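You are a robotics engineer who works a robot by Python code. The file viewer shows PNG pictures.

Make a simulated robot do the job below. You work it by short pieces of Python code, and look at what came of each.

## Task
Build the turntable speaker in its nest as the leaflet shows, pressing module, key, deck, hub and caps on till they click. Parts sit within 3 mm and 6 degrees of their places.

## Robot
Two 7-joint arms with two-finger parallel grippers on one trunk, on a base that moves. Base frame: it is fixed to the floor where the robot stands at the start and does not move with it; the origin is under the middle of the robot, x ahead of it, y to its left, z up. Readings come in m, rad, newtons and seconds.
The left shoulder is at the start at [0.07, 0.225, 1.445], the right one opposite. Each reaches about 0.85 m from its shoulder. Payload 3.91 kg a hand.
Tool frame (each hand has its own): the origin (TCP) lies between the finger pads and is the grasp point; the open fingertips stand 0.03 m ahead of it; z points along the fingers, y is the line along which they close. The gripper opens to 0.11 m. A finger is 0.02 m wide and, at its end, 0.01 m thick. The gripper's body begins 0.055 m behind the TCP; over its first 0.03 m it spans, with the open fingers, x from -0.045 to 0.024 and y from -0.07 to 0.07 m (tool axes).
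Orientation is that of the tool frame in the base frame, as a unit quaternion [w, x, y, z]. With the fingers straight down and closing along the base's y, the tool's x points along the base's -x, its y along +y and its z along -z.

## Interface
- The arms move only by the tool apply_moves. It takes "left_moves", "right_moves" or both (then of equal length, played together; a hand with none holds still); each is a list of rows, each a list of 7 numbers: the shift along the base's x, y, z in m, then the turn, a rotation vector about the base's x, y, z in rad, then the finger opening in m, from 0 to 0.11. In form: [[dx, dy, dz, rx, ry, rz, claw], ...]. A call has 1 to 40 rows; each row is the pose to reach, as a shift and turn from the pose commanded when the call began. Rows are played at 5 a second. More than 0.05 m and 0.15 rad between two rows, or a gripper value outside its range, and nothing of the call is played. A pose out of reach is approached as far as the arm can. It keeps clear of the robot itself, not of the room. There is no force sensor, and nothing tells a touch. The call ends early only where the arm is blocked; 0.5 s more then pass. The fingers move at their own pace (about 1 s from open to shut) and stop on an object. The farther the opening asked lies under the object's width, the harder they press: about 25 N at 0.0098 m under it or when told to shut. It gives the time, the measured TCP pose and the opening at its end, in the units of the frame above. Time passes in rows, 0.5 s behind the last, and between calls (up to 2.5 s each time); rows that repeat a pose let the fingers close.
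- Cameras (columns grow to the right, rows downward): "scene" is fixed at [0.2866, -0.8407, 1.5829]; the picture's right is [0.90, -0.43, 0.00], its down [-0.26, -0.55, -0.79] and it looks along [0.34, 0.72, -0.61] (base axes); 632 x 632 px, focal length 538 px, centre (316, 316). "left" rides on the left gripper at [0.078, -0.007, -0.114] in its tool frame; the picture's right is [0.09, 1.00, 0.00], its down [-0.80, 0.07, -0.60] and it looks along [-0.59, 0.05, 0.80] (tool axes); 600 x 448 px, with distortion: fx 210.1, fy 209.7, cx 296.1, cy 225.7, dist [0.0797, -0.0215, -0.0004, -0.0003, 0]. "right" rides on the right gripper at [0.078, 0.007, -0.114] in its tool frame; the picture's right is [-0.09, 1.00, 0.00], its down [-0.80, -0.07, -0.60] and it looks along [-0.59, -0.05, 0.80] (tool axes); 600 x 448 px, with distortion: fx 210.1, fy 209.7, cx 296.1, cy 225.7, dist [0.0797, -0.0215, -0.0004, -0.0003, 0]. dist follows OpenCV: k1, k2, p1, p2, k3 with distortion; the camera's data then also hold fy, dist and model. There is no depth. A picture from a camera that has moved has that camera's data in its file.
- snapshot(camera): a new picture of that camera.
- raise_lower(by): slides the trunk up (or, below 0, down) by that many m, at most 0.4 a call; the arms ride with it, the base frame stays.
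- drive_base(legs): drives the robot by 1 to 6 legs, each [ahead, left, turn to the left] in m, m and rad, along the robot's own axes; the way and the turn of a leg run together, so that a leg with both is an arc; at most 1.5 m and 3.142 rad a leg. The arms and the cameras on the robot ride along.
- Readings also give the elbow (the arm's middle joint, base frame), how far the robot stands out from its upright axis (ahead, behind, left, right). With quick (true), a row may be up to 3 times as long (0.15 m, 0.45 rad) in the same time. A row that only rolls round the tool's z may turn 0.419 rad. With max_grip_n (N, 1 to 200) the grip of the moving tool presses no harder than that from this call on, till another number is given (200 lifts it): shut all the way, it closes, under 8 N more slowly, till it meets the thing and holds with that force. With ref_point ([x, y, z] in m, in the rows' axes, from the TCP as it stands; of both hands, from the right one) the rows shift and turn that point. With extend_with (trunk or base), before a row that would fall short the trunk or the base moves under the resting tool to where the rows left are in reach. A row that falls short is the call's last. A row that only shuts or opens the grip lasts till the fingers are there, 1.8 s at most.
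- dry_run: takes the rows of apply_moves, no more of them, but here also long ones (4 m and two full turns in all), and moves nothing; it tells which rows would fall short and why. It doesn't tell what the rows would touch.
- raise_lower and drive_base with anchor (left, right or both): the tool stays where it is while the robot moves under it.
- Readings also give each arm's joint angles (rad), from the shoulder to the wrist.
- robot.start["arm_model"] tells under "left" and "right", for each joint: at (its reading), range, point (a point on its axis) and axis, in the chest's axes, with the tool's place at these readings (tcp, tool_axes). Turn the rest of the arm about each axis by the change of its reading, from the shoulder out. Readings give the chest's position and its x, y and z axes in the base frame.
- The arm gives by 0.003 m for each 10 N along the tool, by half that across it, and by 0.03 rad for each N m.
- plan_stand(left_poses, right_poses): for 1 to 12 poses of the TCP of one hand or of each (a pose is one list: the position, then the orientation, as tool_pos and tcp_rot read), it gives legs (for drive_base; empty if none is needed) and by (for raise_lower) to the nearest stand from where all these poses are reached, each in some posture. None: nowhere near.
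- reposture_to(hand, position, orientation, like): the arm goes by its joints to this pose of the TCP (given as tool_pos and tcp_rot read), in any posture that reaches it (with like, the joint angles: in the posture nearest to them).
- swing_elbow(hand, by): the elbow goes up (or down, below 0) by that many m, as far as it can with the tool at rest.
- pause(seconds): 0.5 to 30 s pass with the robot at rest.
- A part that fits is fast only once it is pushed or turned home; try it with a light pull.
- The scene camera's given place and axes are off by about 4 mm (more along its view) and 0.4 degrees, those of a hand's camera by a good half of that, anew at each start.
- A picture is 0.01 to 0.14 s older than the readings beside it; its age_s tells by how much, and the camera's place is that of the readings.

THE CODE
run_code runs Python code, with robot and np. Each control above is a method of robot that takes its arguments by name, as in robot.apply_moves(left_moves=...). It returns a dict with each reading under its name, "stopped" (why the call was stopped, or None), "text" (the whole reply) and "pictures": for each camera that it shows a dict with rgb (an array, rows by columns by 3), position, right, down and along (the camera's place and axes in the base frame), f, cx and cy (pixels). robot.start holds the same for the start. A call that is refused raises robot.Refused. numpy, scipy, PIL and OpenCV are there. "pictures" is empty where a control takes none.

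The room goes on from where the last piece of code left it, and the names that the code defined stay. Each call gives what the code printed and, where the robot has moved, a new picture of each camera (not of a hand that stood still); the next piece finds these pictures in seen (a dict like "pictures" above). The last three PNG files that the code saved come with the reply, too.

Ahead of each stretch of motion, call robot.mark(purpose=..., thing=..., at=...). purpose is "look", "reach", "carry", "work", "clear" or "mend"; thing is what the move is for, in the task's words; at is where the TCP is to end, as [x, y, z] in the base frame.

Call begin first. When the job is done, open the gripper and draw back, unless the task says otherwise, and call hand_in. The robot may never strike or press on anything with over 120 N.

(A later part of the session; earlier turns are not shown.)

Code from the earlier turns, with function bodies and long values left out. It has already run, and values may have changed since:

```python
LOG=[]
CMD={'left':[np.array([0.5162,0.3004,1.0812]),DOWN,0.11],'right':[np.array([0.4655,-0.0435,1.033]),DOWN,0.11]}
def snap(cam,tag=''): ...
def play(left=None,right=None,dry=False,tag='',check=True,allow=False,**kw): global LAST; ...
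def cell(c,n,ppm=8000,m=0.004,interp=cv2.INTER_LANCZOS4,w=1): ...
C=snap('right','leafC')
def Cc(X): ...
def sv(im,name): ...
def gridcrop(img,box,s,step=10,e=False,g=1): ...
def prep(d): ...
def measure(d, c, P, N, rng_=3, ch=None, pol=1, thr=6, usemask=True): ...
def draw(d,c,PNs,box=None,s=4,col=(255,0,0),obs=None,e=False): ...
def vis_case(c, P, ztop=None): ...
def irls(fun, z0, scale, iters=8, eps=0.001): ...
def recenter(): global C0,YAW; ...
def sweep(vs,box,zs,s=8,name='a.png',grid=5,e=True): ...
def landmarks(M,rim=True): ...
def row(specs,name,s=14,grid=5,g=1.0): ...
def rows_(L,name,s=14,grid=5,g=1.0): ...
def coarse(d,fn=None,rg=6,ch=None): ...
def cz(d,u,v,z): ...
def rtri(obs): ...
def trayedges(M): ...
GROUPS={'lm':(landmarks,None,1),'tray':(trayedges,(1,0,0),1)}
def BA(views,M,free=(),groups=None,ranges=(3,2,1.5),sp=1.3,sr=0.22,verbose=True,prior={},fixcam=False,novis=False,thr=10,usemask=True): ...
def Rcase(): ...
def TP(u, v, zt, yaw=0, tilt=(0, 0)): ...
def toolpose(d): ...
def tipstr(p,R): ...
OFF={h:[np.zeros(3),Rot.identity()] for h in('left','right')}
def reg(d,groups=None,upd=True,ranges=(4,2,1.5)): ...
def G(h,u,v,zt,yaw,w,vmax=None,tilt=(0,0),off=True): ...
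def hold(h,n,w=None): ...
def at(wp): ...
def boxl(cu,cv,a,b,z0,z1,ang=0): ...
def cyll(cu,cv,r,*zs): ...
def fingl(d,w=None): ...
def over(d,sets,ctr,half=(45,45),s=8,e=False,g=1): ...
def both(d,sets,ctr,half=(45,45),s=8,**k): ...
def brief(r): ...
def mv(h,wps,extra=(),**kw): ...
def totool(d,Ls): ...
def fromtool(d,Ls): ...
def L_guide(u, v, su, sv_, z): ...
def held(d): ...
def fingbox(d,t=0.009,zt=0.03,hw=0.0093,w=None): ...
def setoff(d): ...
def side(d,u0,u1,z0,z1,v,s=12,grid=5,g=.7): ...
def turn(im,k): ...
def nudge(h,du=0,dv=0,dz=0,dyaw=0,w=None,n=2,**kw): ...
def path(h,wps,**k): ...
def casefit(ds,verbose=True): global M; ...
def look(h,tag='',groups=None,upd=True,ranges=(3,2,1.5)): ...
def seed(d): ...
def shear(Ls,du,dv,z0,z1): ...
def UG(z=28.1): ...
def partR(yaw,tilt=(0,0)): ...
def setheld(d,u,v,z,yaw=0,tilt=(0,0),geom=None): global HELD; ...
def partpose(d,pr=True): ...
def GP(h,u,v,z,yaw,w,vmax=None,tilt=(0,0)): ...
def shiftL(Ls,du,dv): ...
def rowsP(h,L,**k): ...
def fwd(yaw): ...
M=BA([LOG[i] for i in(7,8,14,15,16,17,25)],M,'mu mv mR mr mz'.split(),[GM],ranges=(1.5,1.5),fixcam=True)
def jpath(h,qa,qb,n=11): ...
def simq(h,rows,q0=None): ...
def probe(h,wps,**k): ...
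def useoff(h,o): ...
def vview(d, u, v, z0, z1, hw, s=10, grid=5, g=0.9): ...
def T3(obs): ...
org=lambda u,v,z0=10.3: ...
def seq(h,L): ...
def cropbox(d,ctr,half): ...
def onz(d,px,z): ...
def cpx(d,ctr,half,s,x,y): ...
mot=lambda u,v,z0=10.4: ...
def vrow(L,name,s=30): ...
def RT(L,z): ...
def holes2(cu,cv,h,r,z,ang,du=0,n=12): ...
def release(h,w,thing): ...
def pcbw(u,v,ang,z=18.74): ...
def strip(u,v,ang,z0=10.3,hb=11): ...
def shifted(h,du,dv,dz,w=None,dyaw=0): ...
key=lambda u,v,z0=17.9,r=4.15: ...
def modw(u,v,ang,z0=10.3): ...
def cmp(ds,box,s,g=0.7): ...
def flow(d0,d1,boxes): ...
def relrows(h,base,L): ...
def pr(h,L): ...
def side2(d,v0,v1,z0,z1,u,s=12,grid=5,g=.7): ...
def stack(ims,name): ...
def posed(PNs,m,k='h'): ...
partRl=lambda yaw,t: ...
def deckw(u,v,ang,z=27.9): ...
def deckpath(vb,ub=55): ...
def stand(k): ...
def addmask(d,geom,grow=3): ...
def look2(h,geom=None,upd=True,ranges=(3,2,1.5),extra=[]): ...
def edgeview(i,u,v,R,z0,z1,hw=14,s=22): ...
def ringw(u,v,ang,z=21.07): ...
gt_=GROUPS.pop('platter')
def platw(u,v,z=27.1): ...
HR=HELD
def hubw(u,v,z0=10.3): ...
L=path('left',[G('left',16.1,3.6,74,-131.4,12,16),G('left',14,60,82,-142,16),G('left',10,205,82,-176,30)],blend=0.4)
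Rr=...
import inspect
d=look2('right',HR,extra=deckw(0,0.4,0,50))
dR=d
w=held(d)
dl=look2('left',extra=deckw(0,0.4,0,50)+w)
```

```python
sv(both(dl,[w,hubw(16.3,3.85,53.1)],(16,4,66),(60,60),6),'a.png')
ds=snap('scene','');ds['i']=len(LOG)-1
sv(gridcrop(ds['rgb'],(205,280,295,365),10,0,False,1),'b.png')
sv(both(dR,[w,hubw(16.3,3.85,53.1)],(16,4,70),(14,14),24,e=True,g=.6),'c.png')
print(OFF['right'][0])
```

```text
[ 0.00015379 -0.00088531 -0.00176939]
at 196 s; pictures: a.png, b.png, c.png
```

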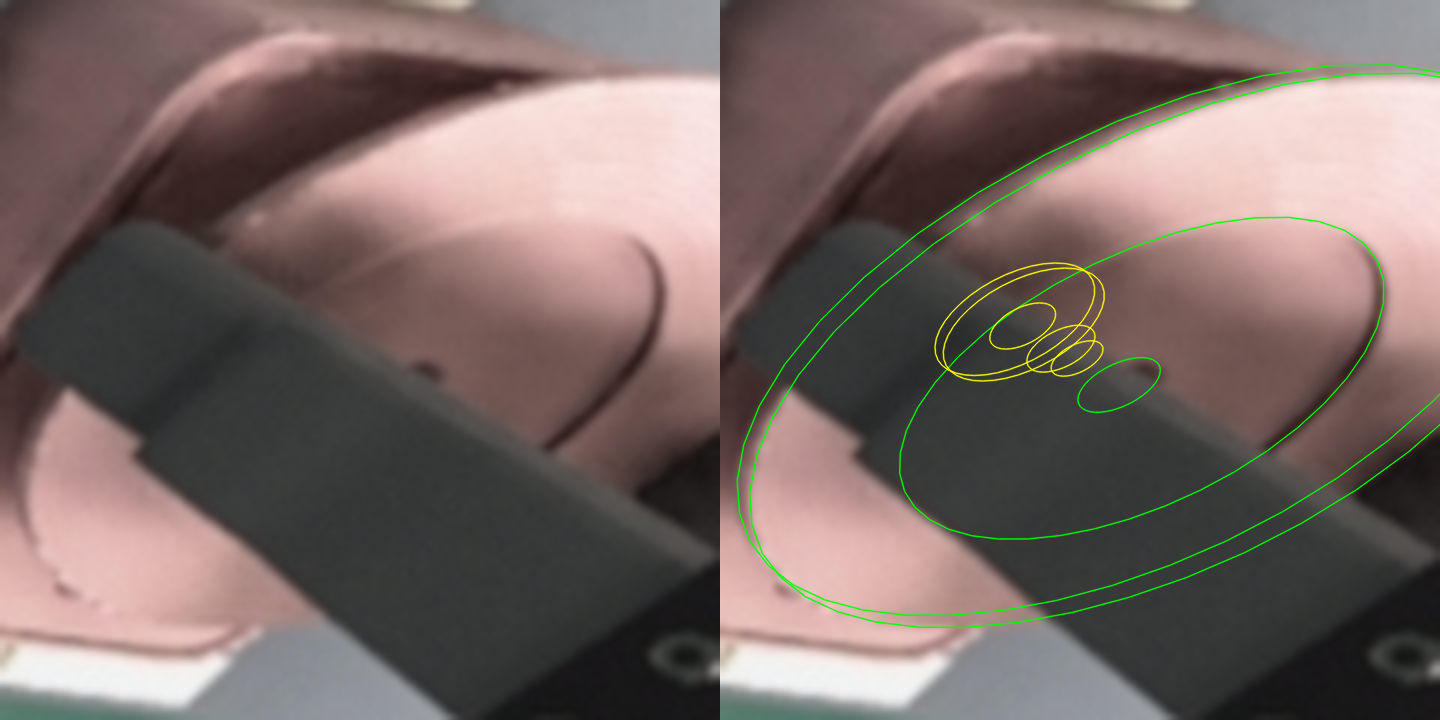

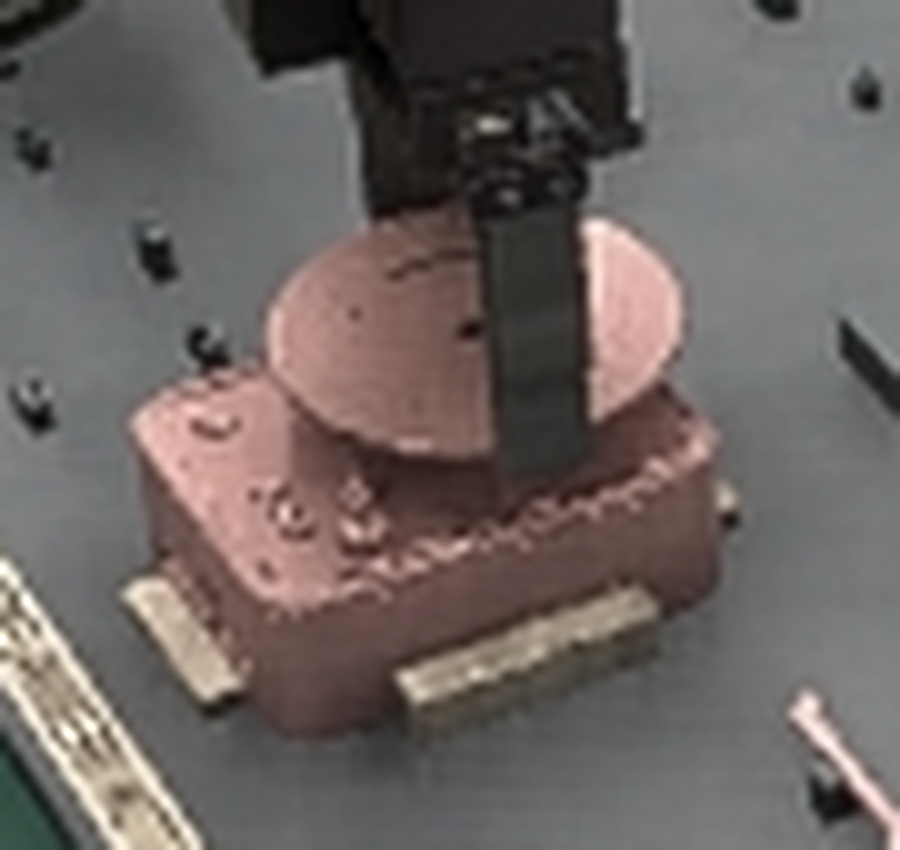

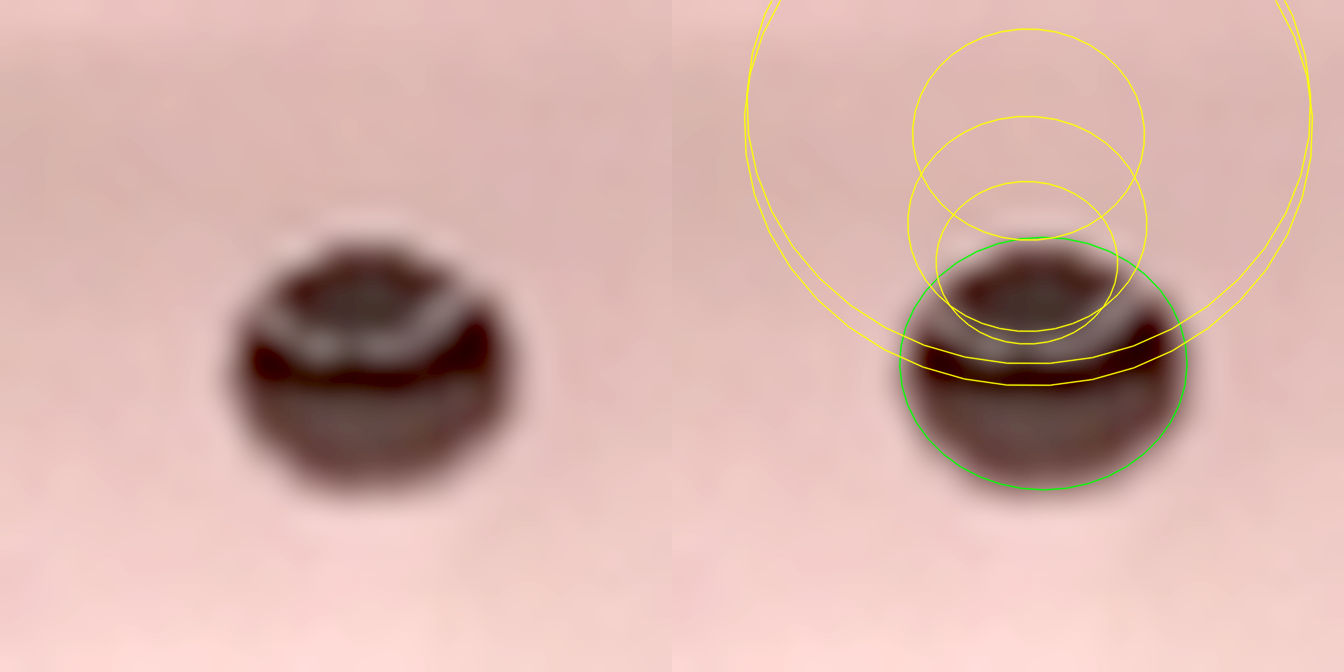

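```python
prep(ds);seed(ds);reg(ds,None,False,(3,2,1.5)) if False else None
print([ (k,round(v,2)) for k,v in M.items()])
print(list(GROUPS))
sc=[x for x in LOG if x['cam']=='scene']
print([(x.get('i'),np.round(x['x'],2) if 'x' in x else None) for x in sc][-12:])
sv(gridcrop(ds['rgb'],(315,325,385,395),14,0,False,1),'b.png')
```

```text
Traceback (most recent call last):
  File "code182", line 1, in <module>
    prep(ds);seed(ds);reg(ds,None,False,(3,2,1.5)) if False else None
             ~~~~^^^^
  File "code69", line 12, in seed
    h=d['cam'];p,R=d['cmd'][:2];Rt=d['base'][1].T@NOM[h][1]
                   ~^^^^^^^
KeyError: 'cmd'
at 196 s; pictures: none, as the robot has not moved
```

```python
print([ (k,round(v,2)) for k,v in M.items()])
print(list(GROUPS))
sc=[(k,x) for k,x in enumerate(LOG) if x['cam']=='scene']
print([(k,np.round(x['x'],2) if 'x' in x else None) for k,x in sc][-12:])
sv(gridcrop(ds['rgb'],(315,325,385,395),14,0,False,1),'b.png')
```

```text
[('zt', np.float64(10.62)), ('lu', np.float64(-90.44)), ('lv', np.float64(0.06)), ('la', np.float64(8.01)), ('lb', np.float64(99.49)), ('zn', np.float64(17.76)), ('nf', np.float64(61.23)), ('nw', np.float64(4.91)), ('nl', np.float64(21.7)), ('ns', np.float64(48.4)), ('nsl', np.float64(29.61)), ('nu', np.float64(0.06)), ('nv', np.float64(-0.03)), ('ra', np.float64(55.37)), ('rb', np.float64(42.5)), ('zr', np.float64(45.95)), ('rt', np.float64(2.66)), ('ru', -0.4), ('rv', 0.3), ('rang', 0.05), ('nang', np.float64(0.0)), ('zs', np.float64(23.88)), ('tf', np.float64(-103.85)), ('tb', np.float64(222.72)), ('tl', np.float64(277.98)), ('tr', np.float64(-277.91)), ('ze', np.float64(9.41)), ('gu', 16.5), ('gv', 4.1), ('gR', np.float64(24.9)), ('gr', np.float64(10.98)), ('gz', 51.6), ('pu', -35.55), ('pv', 0.55), ('pa',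 np.float64(14.25)), ('pb', np.float64(34.7)), ('pz', 38.3), ('pang', -0.2), ('ku', np.float64(82.5)), ('kv', np.float64(256.42)), ('ka', np.float64(17.53)), ('kb', np.float64(6.58)), ('kz', np.float64(23.52)), ('kang', np.float64(20.72)), ('du', np.float64(149.13)), ('dv', np.float64(-2.73)), ('da', np.float64(55.44)), ('db', np.float64(42.55)), ('dz', np.float64(27.91)), ('dang', np.float64(0.0)), ('tu', np.float64(151.09)), ('tv', np.float64(-134.33)), ('tR', np.float64(45.51)), ('tz', np.float64(27.14)), ('wu', np.float64(150.78)), ('wv', np.float64(-228.62)), ('wR', np.float64(26.06)), ('wz', np.float64(21.31)), ('ou', np.float64(-20.07)), ('ov', np.float64(-214.11)), ('oR', np.float64(11.25)), ('oz', np.float64(15.54)), ('bu', 165.9), ('bv', 1.0), ('ba', np.float64(23.47)), ('bb', np.float64(5.35)), ('bz', 31.2), ('bang', np.float64(43.71)), ('mu', np.float64(16.77)), ('mv', np.float64(3.68)), ('mR', np.float64(14.99)), ('mr', np.float64(12.47)), ('mz', np.float64(26.18)), ('xu', np.float64(184.94)), ('xv', np.float64(149.08)), ('xR', np.float64(12.39)), ('xz', np.float64(35.43)), ('or', 4.4), ('eu', np.float64(64.28)), ('ev', np.float64(-101.51)), ('ea', np.float64(5.03)), ('eb', np.float64(11.35)), ('ez', np.float64(13.0)), ('eang', np.float64(-6.19)), ('eh', np.float64(7.92)), ('er', np.float64(1.57)), ('su', np.float64(41.27)), ('sv', np.float64(-253.54)), ('sa', np.float64(3.79)), ('sb', np.float64(18.3)), ('sz', np.float64(12.79)), ('sang', np.float64(32.53)), ('sh', np.float64(14.91)), ('sr', np.float64(1.88)), ('qu', np.float64(38.08)), ('qv', np.float64(81.57)), ('qa', np.float64(2.8)), ('qz', np.float64(21.59)), ('qs', np.float64(7.64)), ('cu', 49.9), ('cv', 96.4), ('ca', 2.9), ('cb', 11), ('cz', 21.5), ('hu', -0.05), ('hv', 0.4), ('hz', 49.9), ('ha', 0.05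), ('htu', 0), ('htv', 0), ('s1u', np.float64(44.72)), ('s1v', np.float64(99.54)), ('s1R', np.float64(15.75)), ('s1z', np.float64(17.08)), ('s2u', np.float64(-44.66)), ('s2v', np.float64(-114.32)), ('s2R', np.float64(16.43)), ('s2z', np.float64(18.92)), ('s3u', np.float64(-44.74)), ('s3v', np.float64(-179.36)), ('s3R', np.float64(5.29)), ('s3z', np.float64(18.6)), ('s4u', np.float64(-44.64)), ('s4v', np.float64(-234.25)), ('s4R', np.float64(6.6)), ('s4z', np.float64(18.97)), ('s1r', np.float64(12.86)), ('bR', 10.5), ('br', 3.0), ('yu', np.float64(32.77)), ('yv', np.float64(157.11)), ('yR', np.float64(9.79)), ('yz', np.float64(11.88))]
['lm', 'tray', 'disc', 's1', 's2', 's3', 's4']
[(0, array([ 3.59,  3.08, -3.83,  0.35, -0.15,  0.05])), (3, array([0., 0., 0., 0., 0., 0.])), (6, array([0., 0., 0., 0., 0., 0.])), (9, array([-1.43,  3.37,  1.05,  0.52,  0.18,  0.16])), (132, array([0., 0., 0., 0., 0., 0.]))]
at 196 s; pictures: b.png
```

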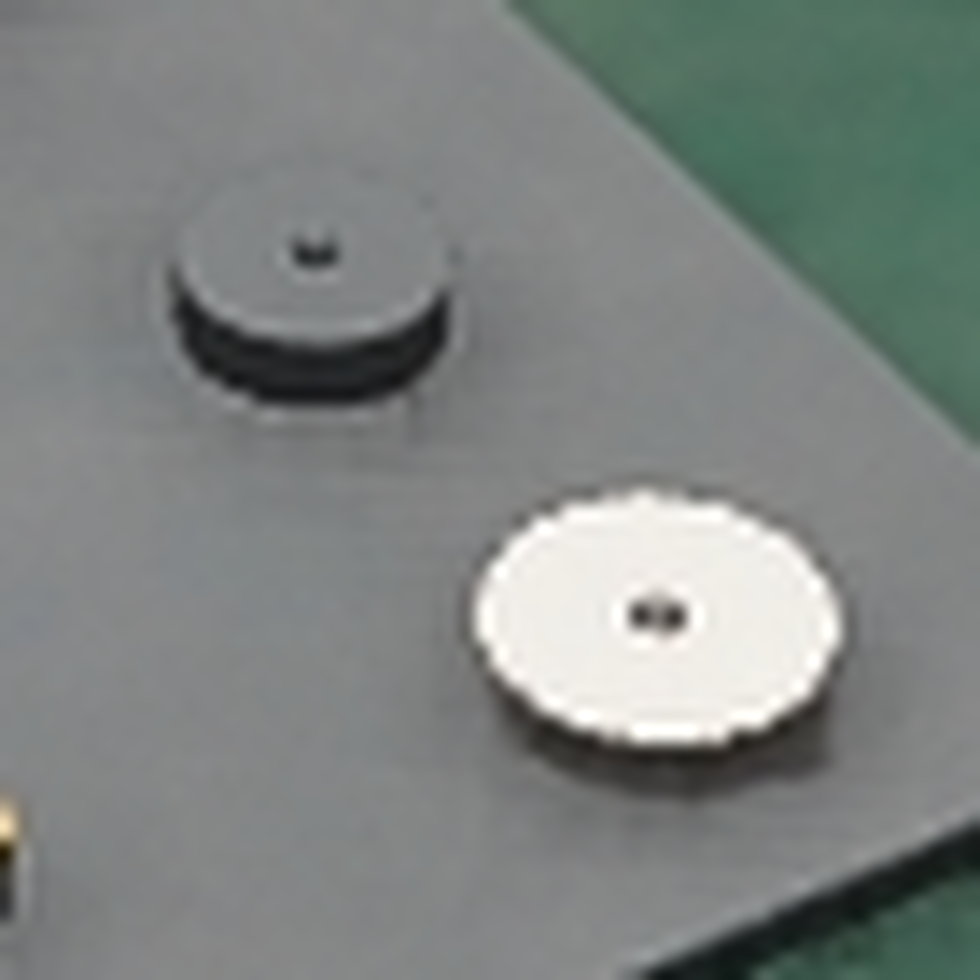

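```python
useoff('right',[0.2,-0.7,-2.0])
rows=rowsP('right',[(16.3,3.85,z,32,0) for z in (69.5,67,65,63,61,59.6,58.7)])
robot.mark(purpose='carry',thing='platter',at=at(rows[-1]))
play(right=rows)
d=look2('right',HR,extra=deckw(0,0.4,0,50)); dR2=d
partpose(d); w=held(d)
sv(both(d,[w,hubw(16.3,3.85,53.1)],(16,4,58),(64,64),6),'a.png')
sv(both(d,[w,hubw(16.3,3.85,53.1)],(16,4,58),(14,14),24,e=True,g=.6),'c.png')
sv(cmp([dR,dR2],(230,130,365,255),5),'b.png')
```

```text
7 rows t=198.0 stopped=None
 left err mm [ 0.4 -3.6  0.4] deg [ 0.1  0.1 -0.1] w 30.6 q [ 1.6   0.62 -2.16  1.74 -1.   -0.07 -0.31]
 right err mm [-0.5 -1.1  0.9] deg [-0.2 -0.1 -0.3] w 88.8 q [ 0.2  -0.13 -0.35  1.48 -0.41 -1.72 -2.33]
133 right [ 0.4  -0.66 -2.51  0.19 -0.11 -0.05] n 159 inl 154 med 0.10
  true tip [15.5   3.99 54.11] yaw 172.12 tilt(u,v) -0.17 0.06 sd [0.34 0.19 0.25]
  cmd  tip [15.84  4.51 55.84] yaw 172.42 tilt(u,v) -0.04 0.24 w 88.8
  part at [15.77  4.04 58.97] yaw 32.25 tilt [-0.13  0.15]
held centre [15.76  4.03 57.57] min [-29.64 -41.37  56.02] max [61.17 49.44 59.13]
at 198 s; pictures: scene, right, a.png, c.png, b.png
```

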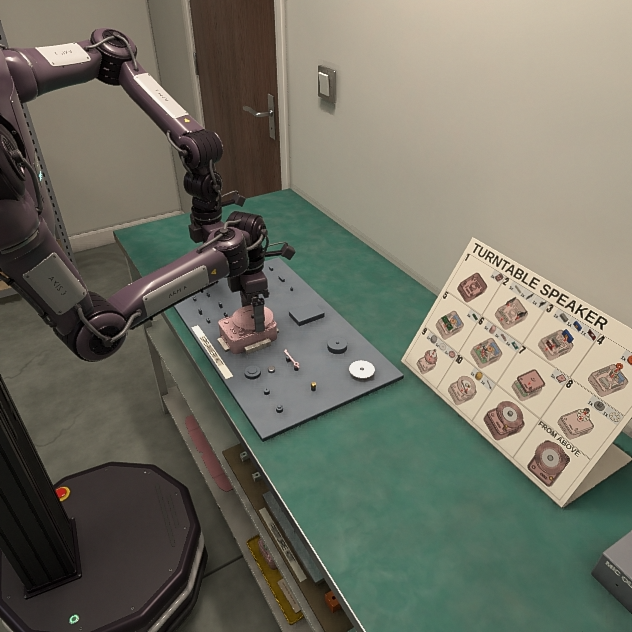

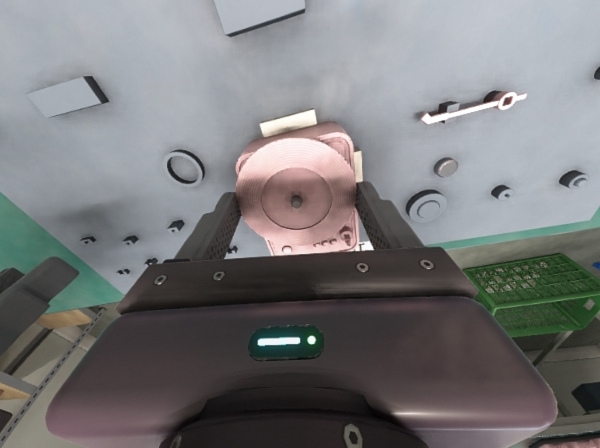

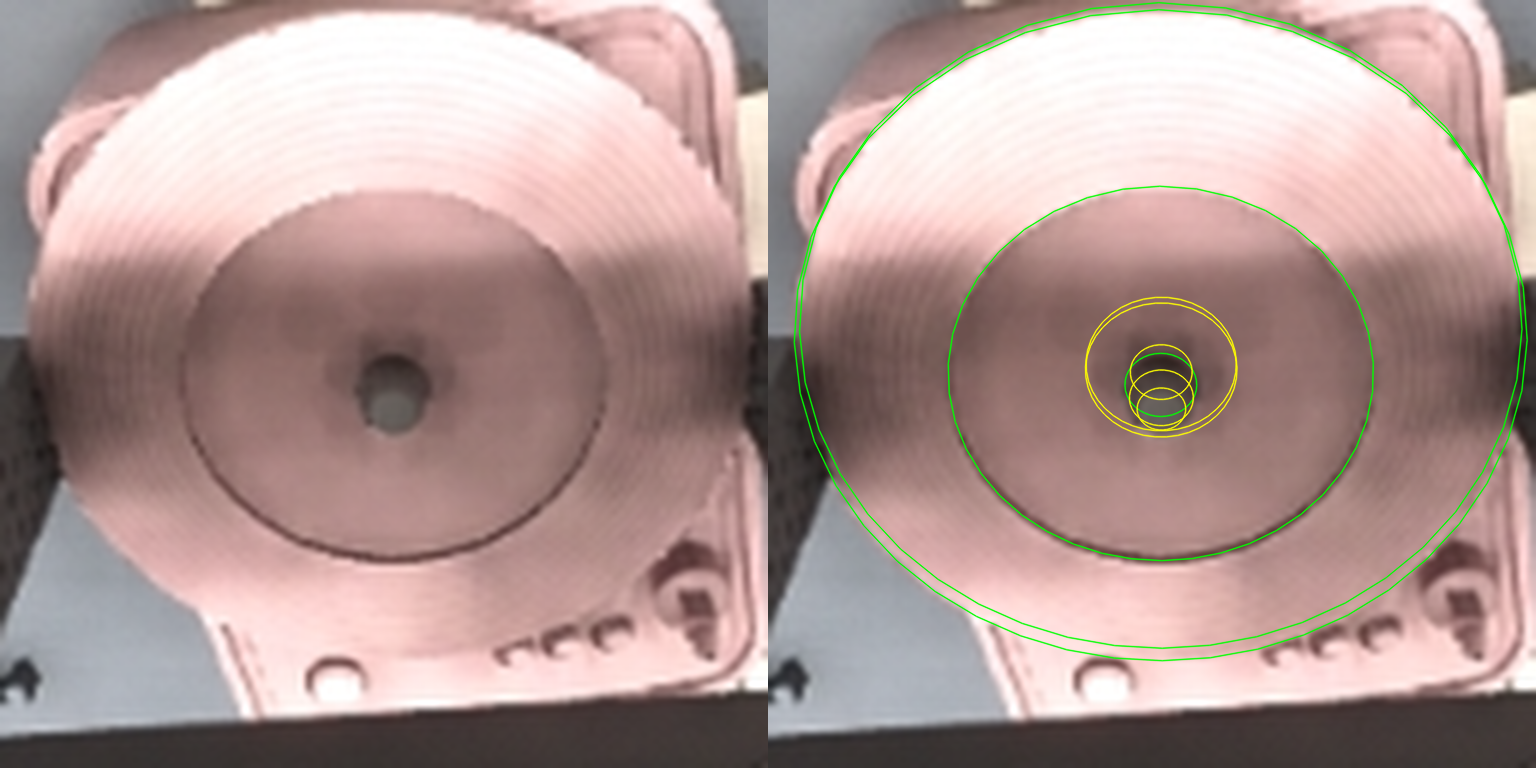

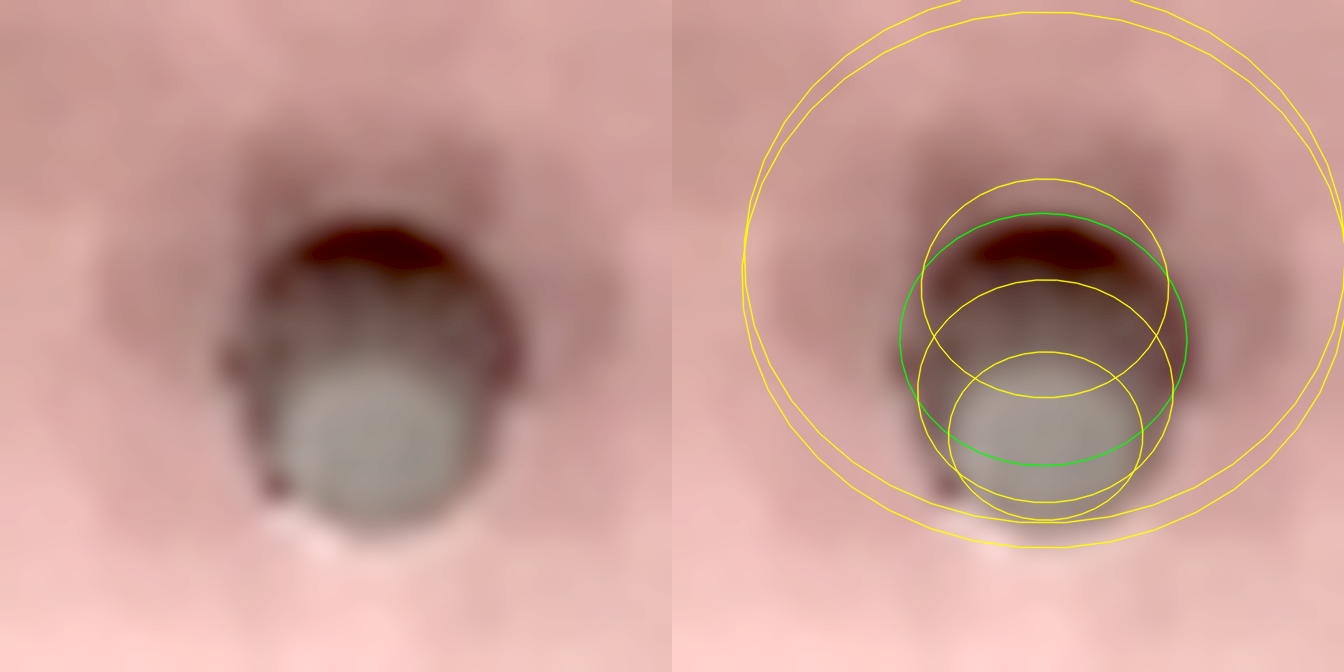

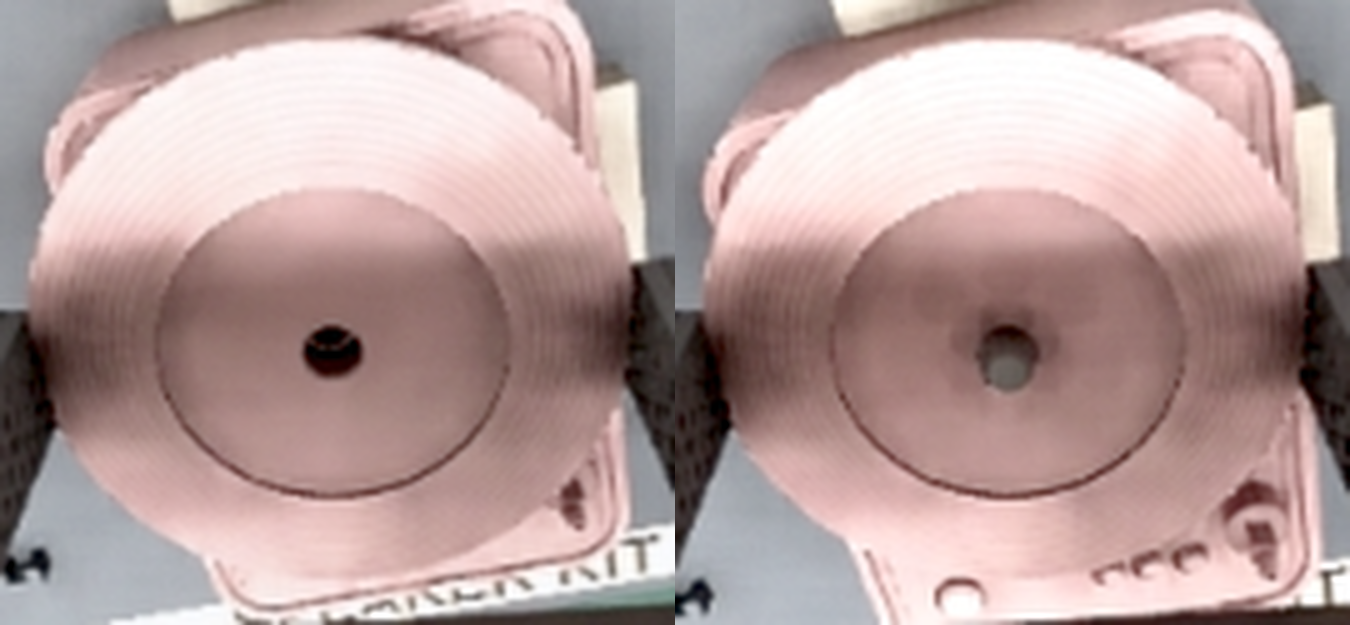

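```python
dl2=look2('left',extra=deckw(0,0.4,0,50)+w)
sv(both(dl2,[w,hubw(16.3,3.85,53.1)],(16,4,58),(60,60),6),'a.png')
save=list(CMD['right']);CMD['right'][2]=0.098
useoff('right',[0.2,-0.7,-2.0])
w1=seq('right',[(15.6,4,66,172,98,40),(22,-12,88,170,92),(90,-130,85,155,72)])
useoff('right',[0,0,-2.3])
w2=seq('right',[(150.8,-228.6,45,140,62),(150.8,-228.6,26,140,62,60)])
Rr=path('right',w1+w2,blend=0.4)
play(right=Rr,dry=True)
for r in Rr: print(np.round(Cc(r[0]+r[1].apply([0,0,.03])),1),round(r[2]*1000,1))
CMD['right']=save
```

```text
134 left [-0.14 -0.84 -2.74  0.14  0.02  0.09] n 187 inl 168 med 0.11
  true tip [ 10.72 204.41  81.37] yaw -176.29 tilt(u,v) 0.17 -0.42 sd [0.44 0.35 0.21]
  cmd  tip [ 11.3  207.9   83.75] yaw -175.99 tilt(u,v) -0.14 -0.41 w 30.6
9 rows; every row is in reach
[16.7  1.8 67. ] 98.0
[ 27.3 -20.2  86.9] 90.7
[ 47.8 -56.5  88.8] 84.3
[ 68.9 -93.1  87.9] 78.1
[  90.  -129.3   84.8] 72.0
[ 111.  -163.8   73.2] 68.5
[ 132.4 -198.6   59.2] 65.0
[ 148.4 -224.7   41.7] 62.0
[ 150.8 -228.6   28.3] 62.0
at 198 s; pictures: scene, a.png
```

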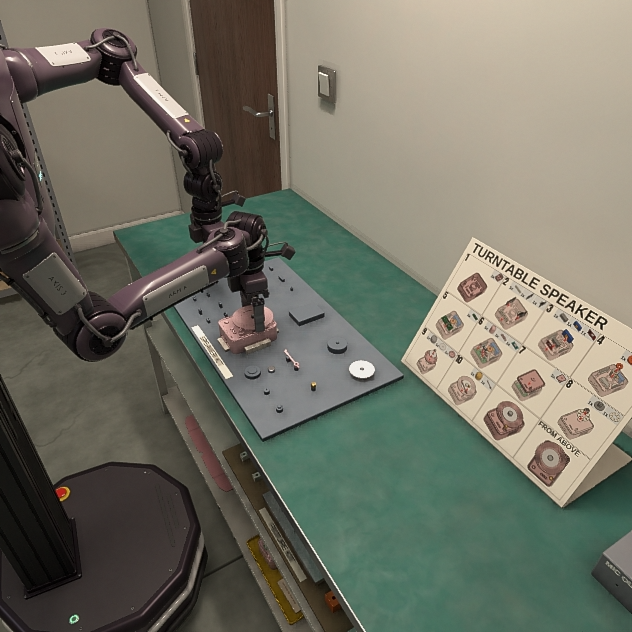

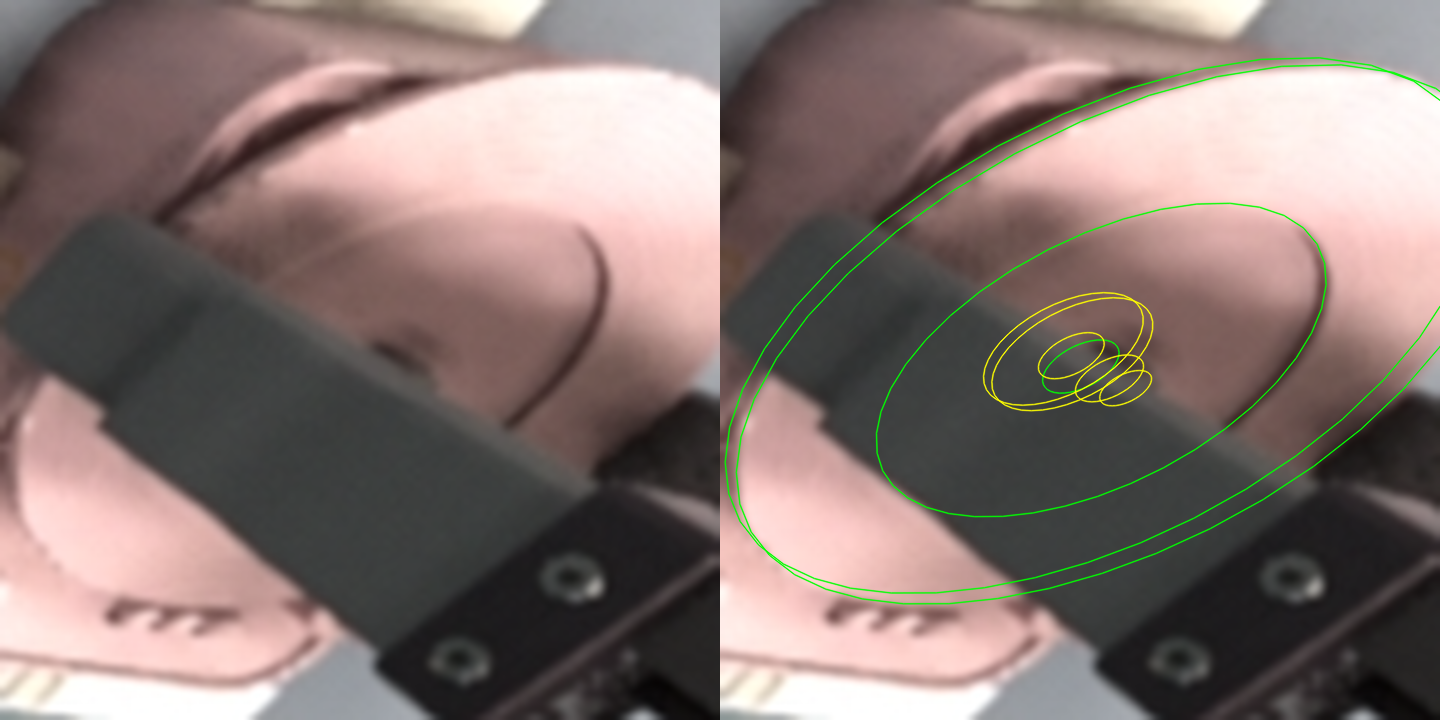

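```python
release('right',99,'platter')
d=look2('right',extra=deckw(0,0.4,0,50)+platw(15.9,4,59)); dR3=d
print(gt_)
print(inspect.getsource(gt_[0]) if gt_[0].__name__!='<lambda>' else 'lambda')
Mp=dict(M,tu=15.9,tv=4,tz=59)
sv(both(d,[platw(15.9,4,59),hubw(16.3,3.85,53.1)],(16,4,58),(64,64),6),'a.png')
print(flow(dR2,dR3,[(285,190,310,212),(260,170,335,232)]))
```

```text
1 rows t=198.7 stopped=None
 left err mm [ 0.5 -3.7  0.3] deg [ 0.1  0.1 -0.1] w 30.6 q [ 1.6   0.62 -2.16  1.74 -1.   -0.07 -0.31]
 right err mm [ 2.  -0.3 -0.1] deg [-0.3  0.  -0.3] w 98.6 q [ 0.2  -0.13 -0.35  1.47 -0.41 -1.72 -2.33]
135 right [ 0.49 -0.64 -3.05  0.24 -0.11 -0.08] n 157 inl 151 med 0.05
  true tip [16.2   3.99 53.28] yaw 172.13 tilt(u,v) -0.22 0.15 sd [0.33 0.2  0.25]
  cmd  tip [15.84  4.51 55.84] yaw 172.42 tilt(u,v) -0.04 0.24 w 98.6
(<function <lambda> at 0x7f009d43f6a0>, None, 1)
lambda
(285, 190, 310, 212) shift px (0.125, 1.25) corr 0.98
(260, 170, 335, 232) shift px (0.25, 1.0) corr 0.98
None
at 199 s; pictures: scene, right, a.png
```

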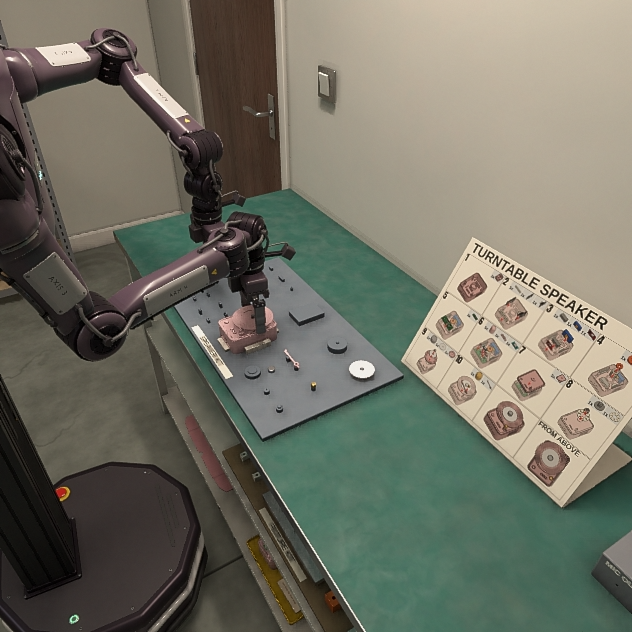

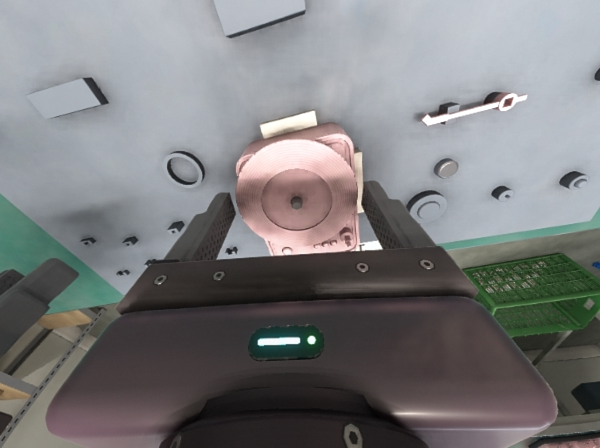

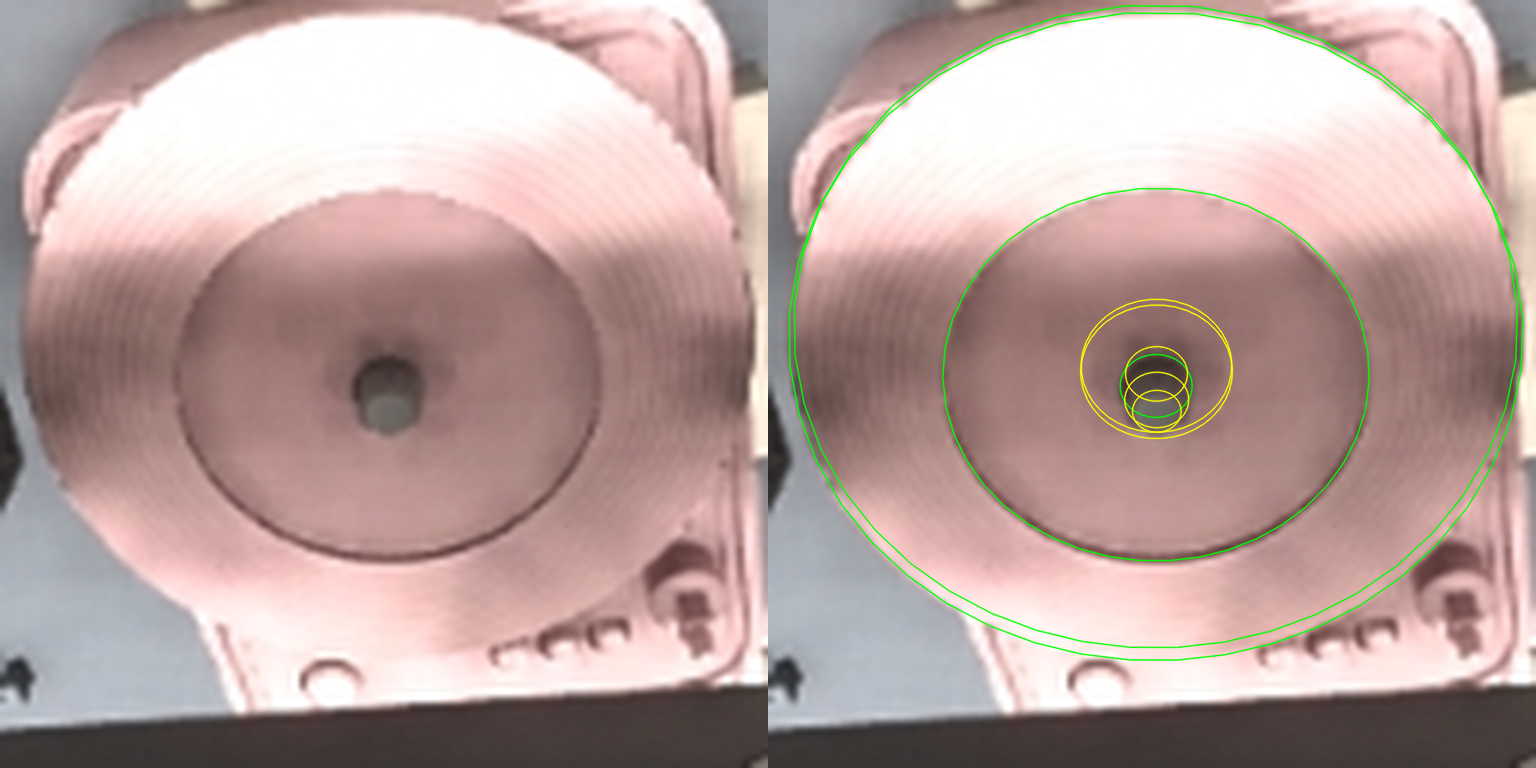

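```python
useoff('right',[0.2,-0.6,-2.3])
w1=seq('right',[(16,4,68,172,99,12),(22,-12,90,170,92),(90,-130,85,155,72)])
useoff('right',[0,0,-2.3])
w2=seq('right',[(150.8,-228.6,45,140,62),(150.8,-228.6,26,140,62,60)])
Rr=path('right',w1+w2,blend=0.4)
for r in Rr: print(np.round(Cc(r[0]+r[1].apply([0,0,.03])),1),round(r[2]*1000,1))
robot.mark(purpose='reach',thing='white disc',at=at(Rr[-1]))
play(right=Rr)
d=look('right');dD=d
def discw(u,v,z=21.3): return cyll(u,v,26.06,z,z-2.2)+cyll(u,v,4.6,z)
sv(both(d,[discw(M['wu'],M['wv'])],(151,-228.6,20),(50,50),7),'a.png')
```

```text
[15.9  4.5 60.7] 99.0
[17.9 -0.8 75.3] 98.2
[ 30.7 -26.6  90.3] 89.5
[ 50.9 -61.9  90.2] 83.4
[ 71.6 -97.7  88.6] 77.4
[  92.2 -133.    84.3] 71.6
[ 112.7 -166.6   72.3] 68.2
[ 133.1 -199.9   58.7] 64.9
[ 148.5 -224.9   41.4] 62.0
[ 150.8 -228.6   28.3] 62.0
10 rows t=202.1 stopped=None
 left err mm [ 1.2 -3.8 -0.1] deg [ 0.1  0.1 -0.1] w 30.6 q [ 1.6   0.62 -2.16  1.75 -1.   -0.08 -0.31]
 right err mm [ 1.7 -0.4  0.7] deg [-0.1  0.2 -0.3] w 61.7 q [ 0.66  0.04  0.02  0.8  -0.18 -1.46 -2.41]
136 right [-0.71 -0.55 -2.18  0.19  0.01 -0.07] n 109 inl 104 med 0.08
  true tip [ 150.18 -227.4    25.73] yaw 139.91 tilt(u,v) 0.20 0.42 sd [0.53 0.16 0.37]
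  cmd  tip [ 150.8 -228.6   28.3] yaw 140.29 tilt(u,v) 0.18 0.09 w 61.7
at 202 s; pictures: scene, right, a.png
```

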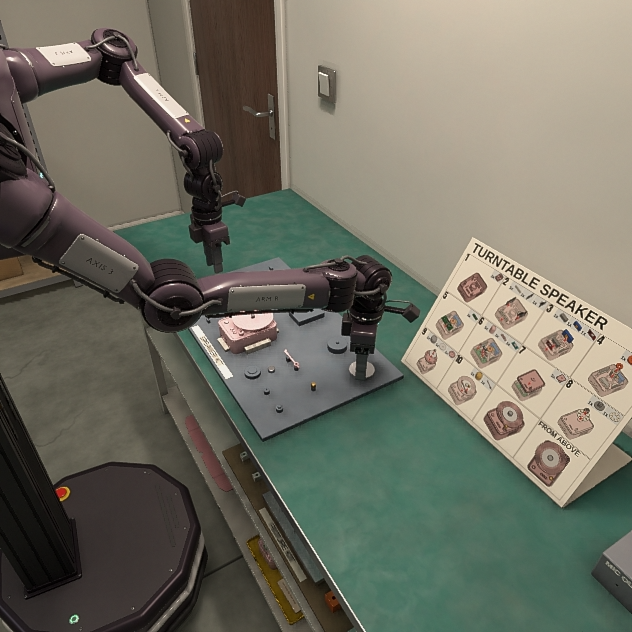

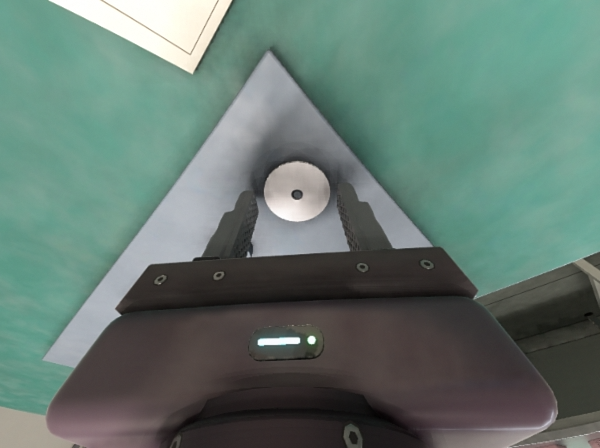

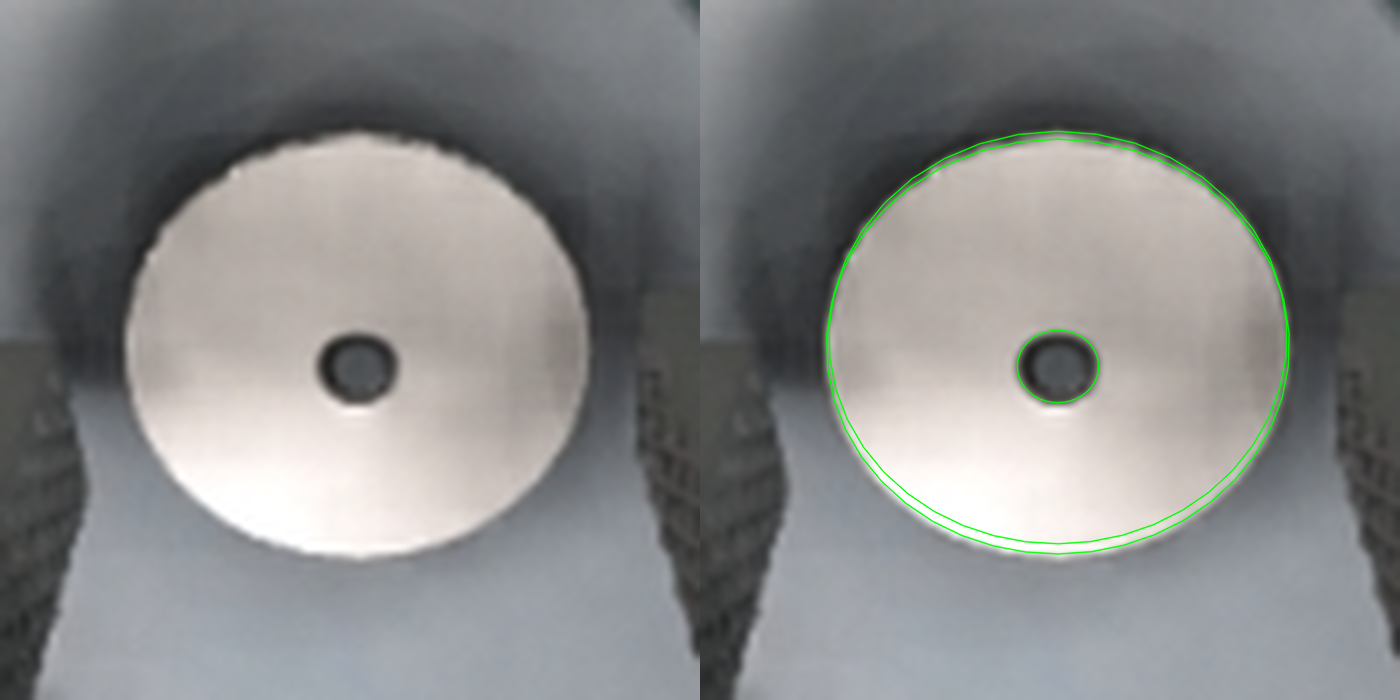

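```python
useoff('right',[-0.45,0.9,-2.5])
rows=seq('right',[(150.8,-228.6,z,140,w) for z,w in((22.5,60),(19.6,58),(18.0,57),(18.0,57))]);rows.append([rows[-1][0],rows[-1][1],0.0])
robot.mark(purpose='reach',thing='white disc',at=at(rows[-1]))
play(right=rows,max_grip_n=15)
gw=GROUPS.pop('disc')
d=look2('right',extra=discw(150.8,-228.6));dD2=d
Mw=BA([d],M,['wu','wv'],[gw],fixcam=True,ranges=(2,1.5))
Mw2=BA([d],M,['wu','wv','wz'],[gw],fixcam=True,ranges=(2,1.5))
sv(both(d,[discw(Mw['wu'],Mw['wv'])],(151,-228.6,20),(50,50),7),'a.png')
dl=look2('left',extra=deckw(0,0.4,0,50)+platw(15.9,4,59));dL3=dl
sv(both(dl,[platw(15.9,4,59),hubw(16.3,3.85,53.1)],(0,0,58),(70,70),6),'b.png')
```

```text
5 rows t=204.4 stopped=None
 left err mm [ 1.2 -3.7 -0.1] deg [ 0.1  0.1 -0.1] w 30.6 q [ 1.6   0.62 -2.16  1.75 -1.   -0.08 -0.31]
 right err mm [-0.8 -1.2 -0.4] deg [-0.3 -0.1 -0.5] w 51.0 q [ 0.65  0.05  0.02  0.79 -0.18 -1.43 -2.4 ]
137 right [-0.41  0.5  -1.34  0.08  0.09  0.04] n 69 inl 66 med 0.08
  true tip [ 149.75 -228.41   18.69] yaw 139.90 tilt(u,v) -0.18 -0.21 sd [0.57 0.28 1.09]
  cmd  tip [ 151.25 -229.5    20.5 ] yaw 140.38 tilt(u,v) -0.02 -0.33 w 51.0
137 right  n 28 inl 18 med 0.33
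wu=149.54(0.20) wv=-228.20(0.20)
137 right  n 27 inl 25 med 0.06
wu=150.30(0.24) wv=-228.83(0.24) wz=23.00(0.54)
138 left [-0.53 -0.94 -1.33  0.17 -0.02 -0.08] n 195 inl 186 med 0.13
  true tip [ 10.74 203.73  81.51] yaw -176.31 tilt(u,v) 0.24 -0.38 sd [0.41 0.24 0.21]
  cmd  tip [ 11.3  207.9   83.75] yaw -175.99 tilt(u,v) -0.14 -0.41 w 30.6
at 204 s; pictures: scene, right, a.png, b.png
```

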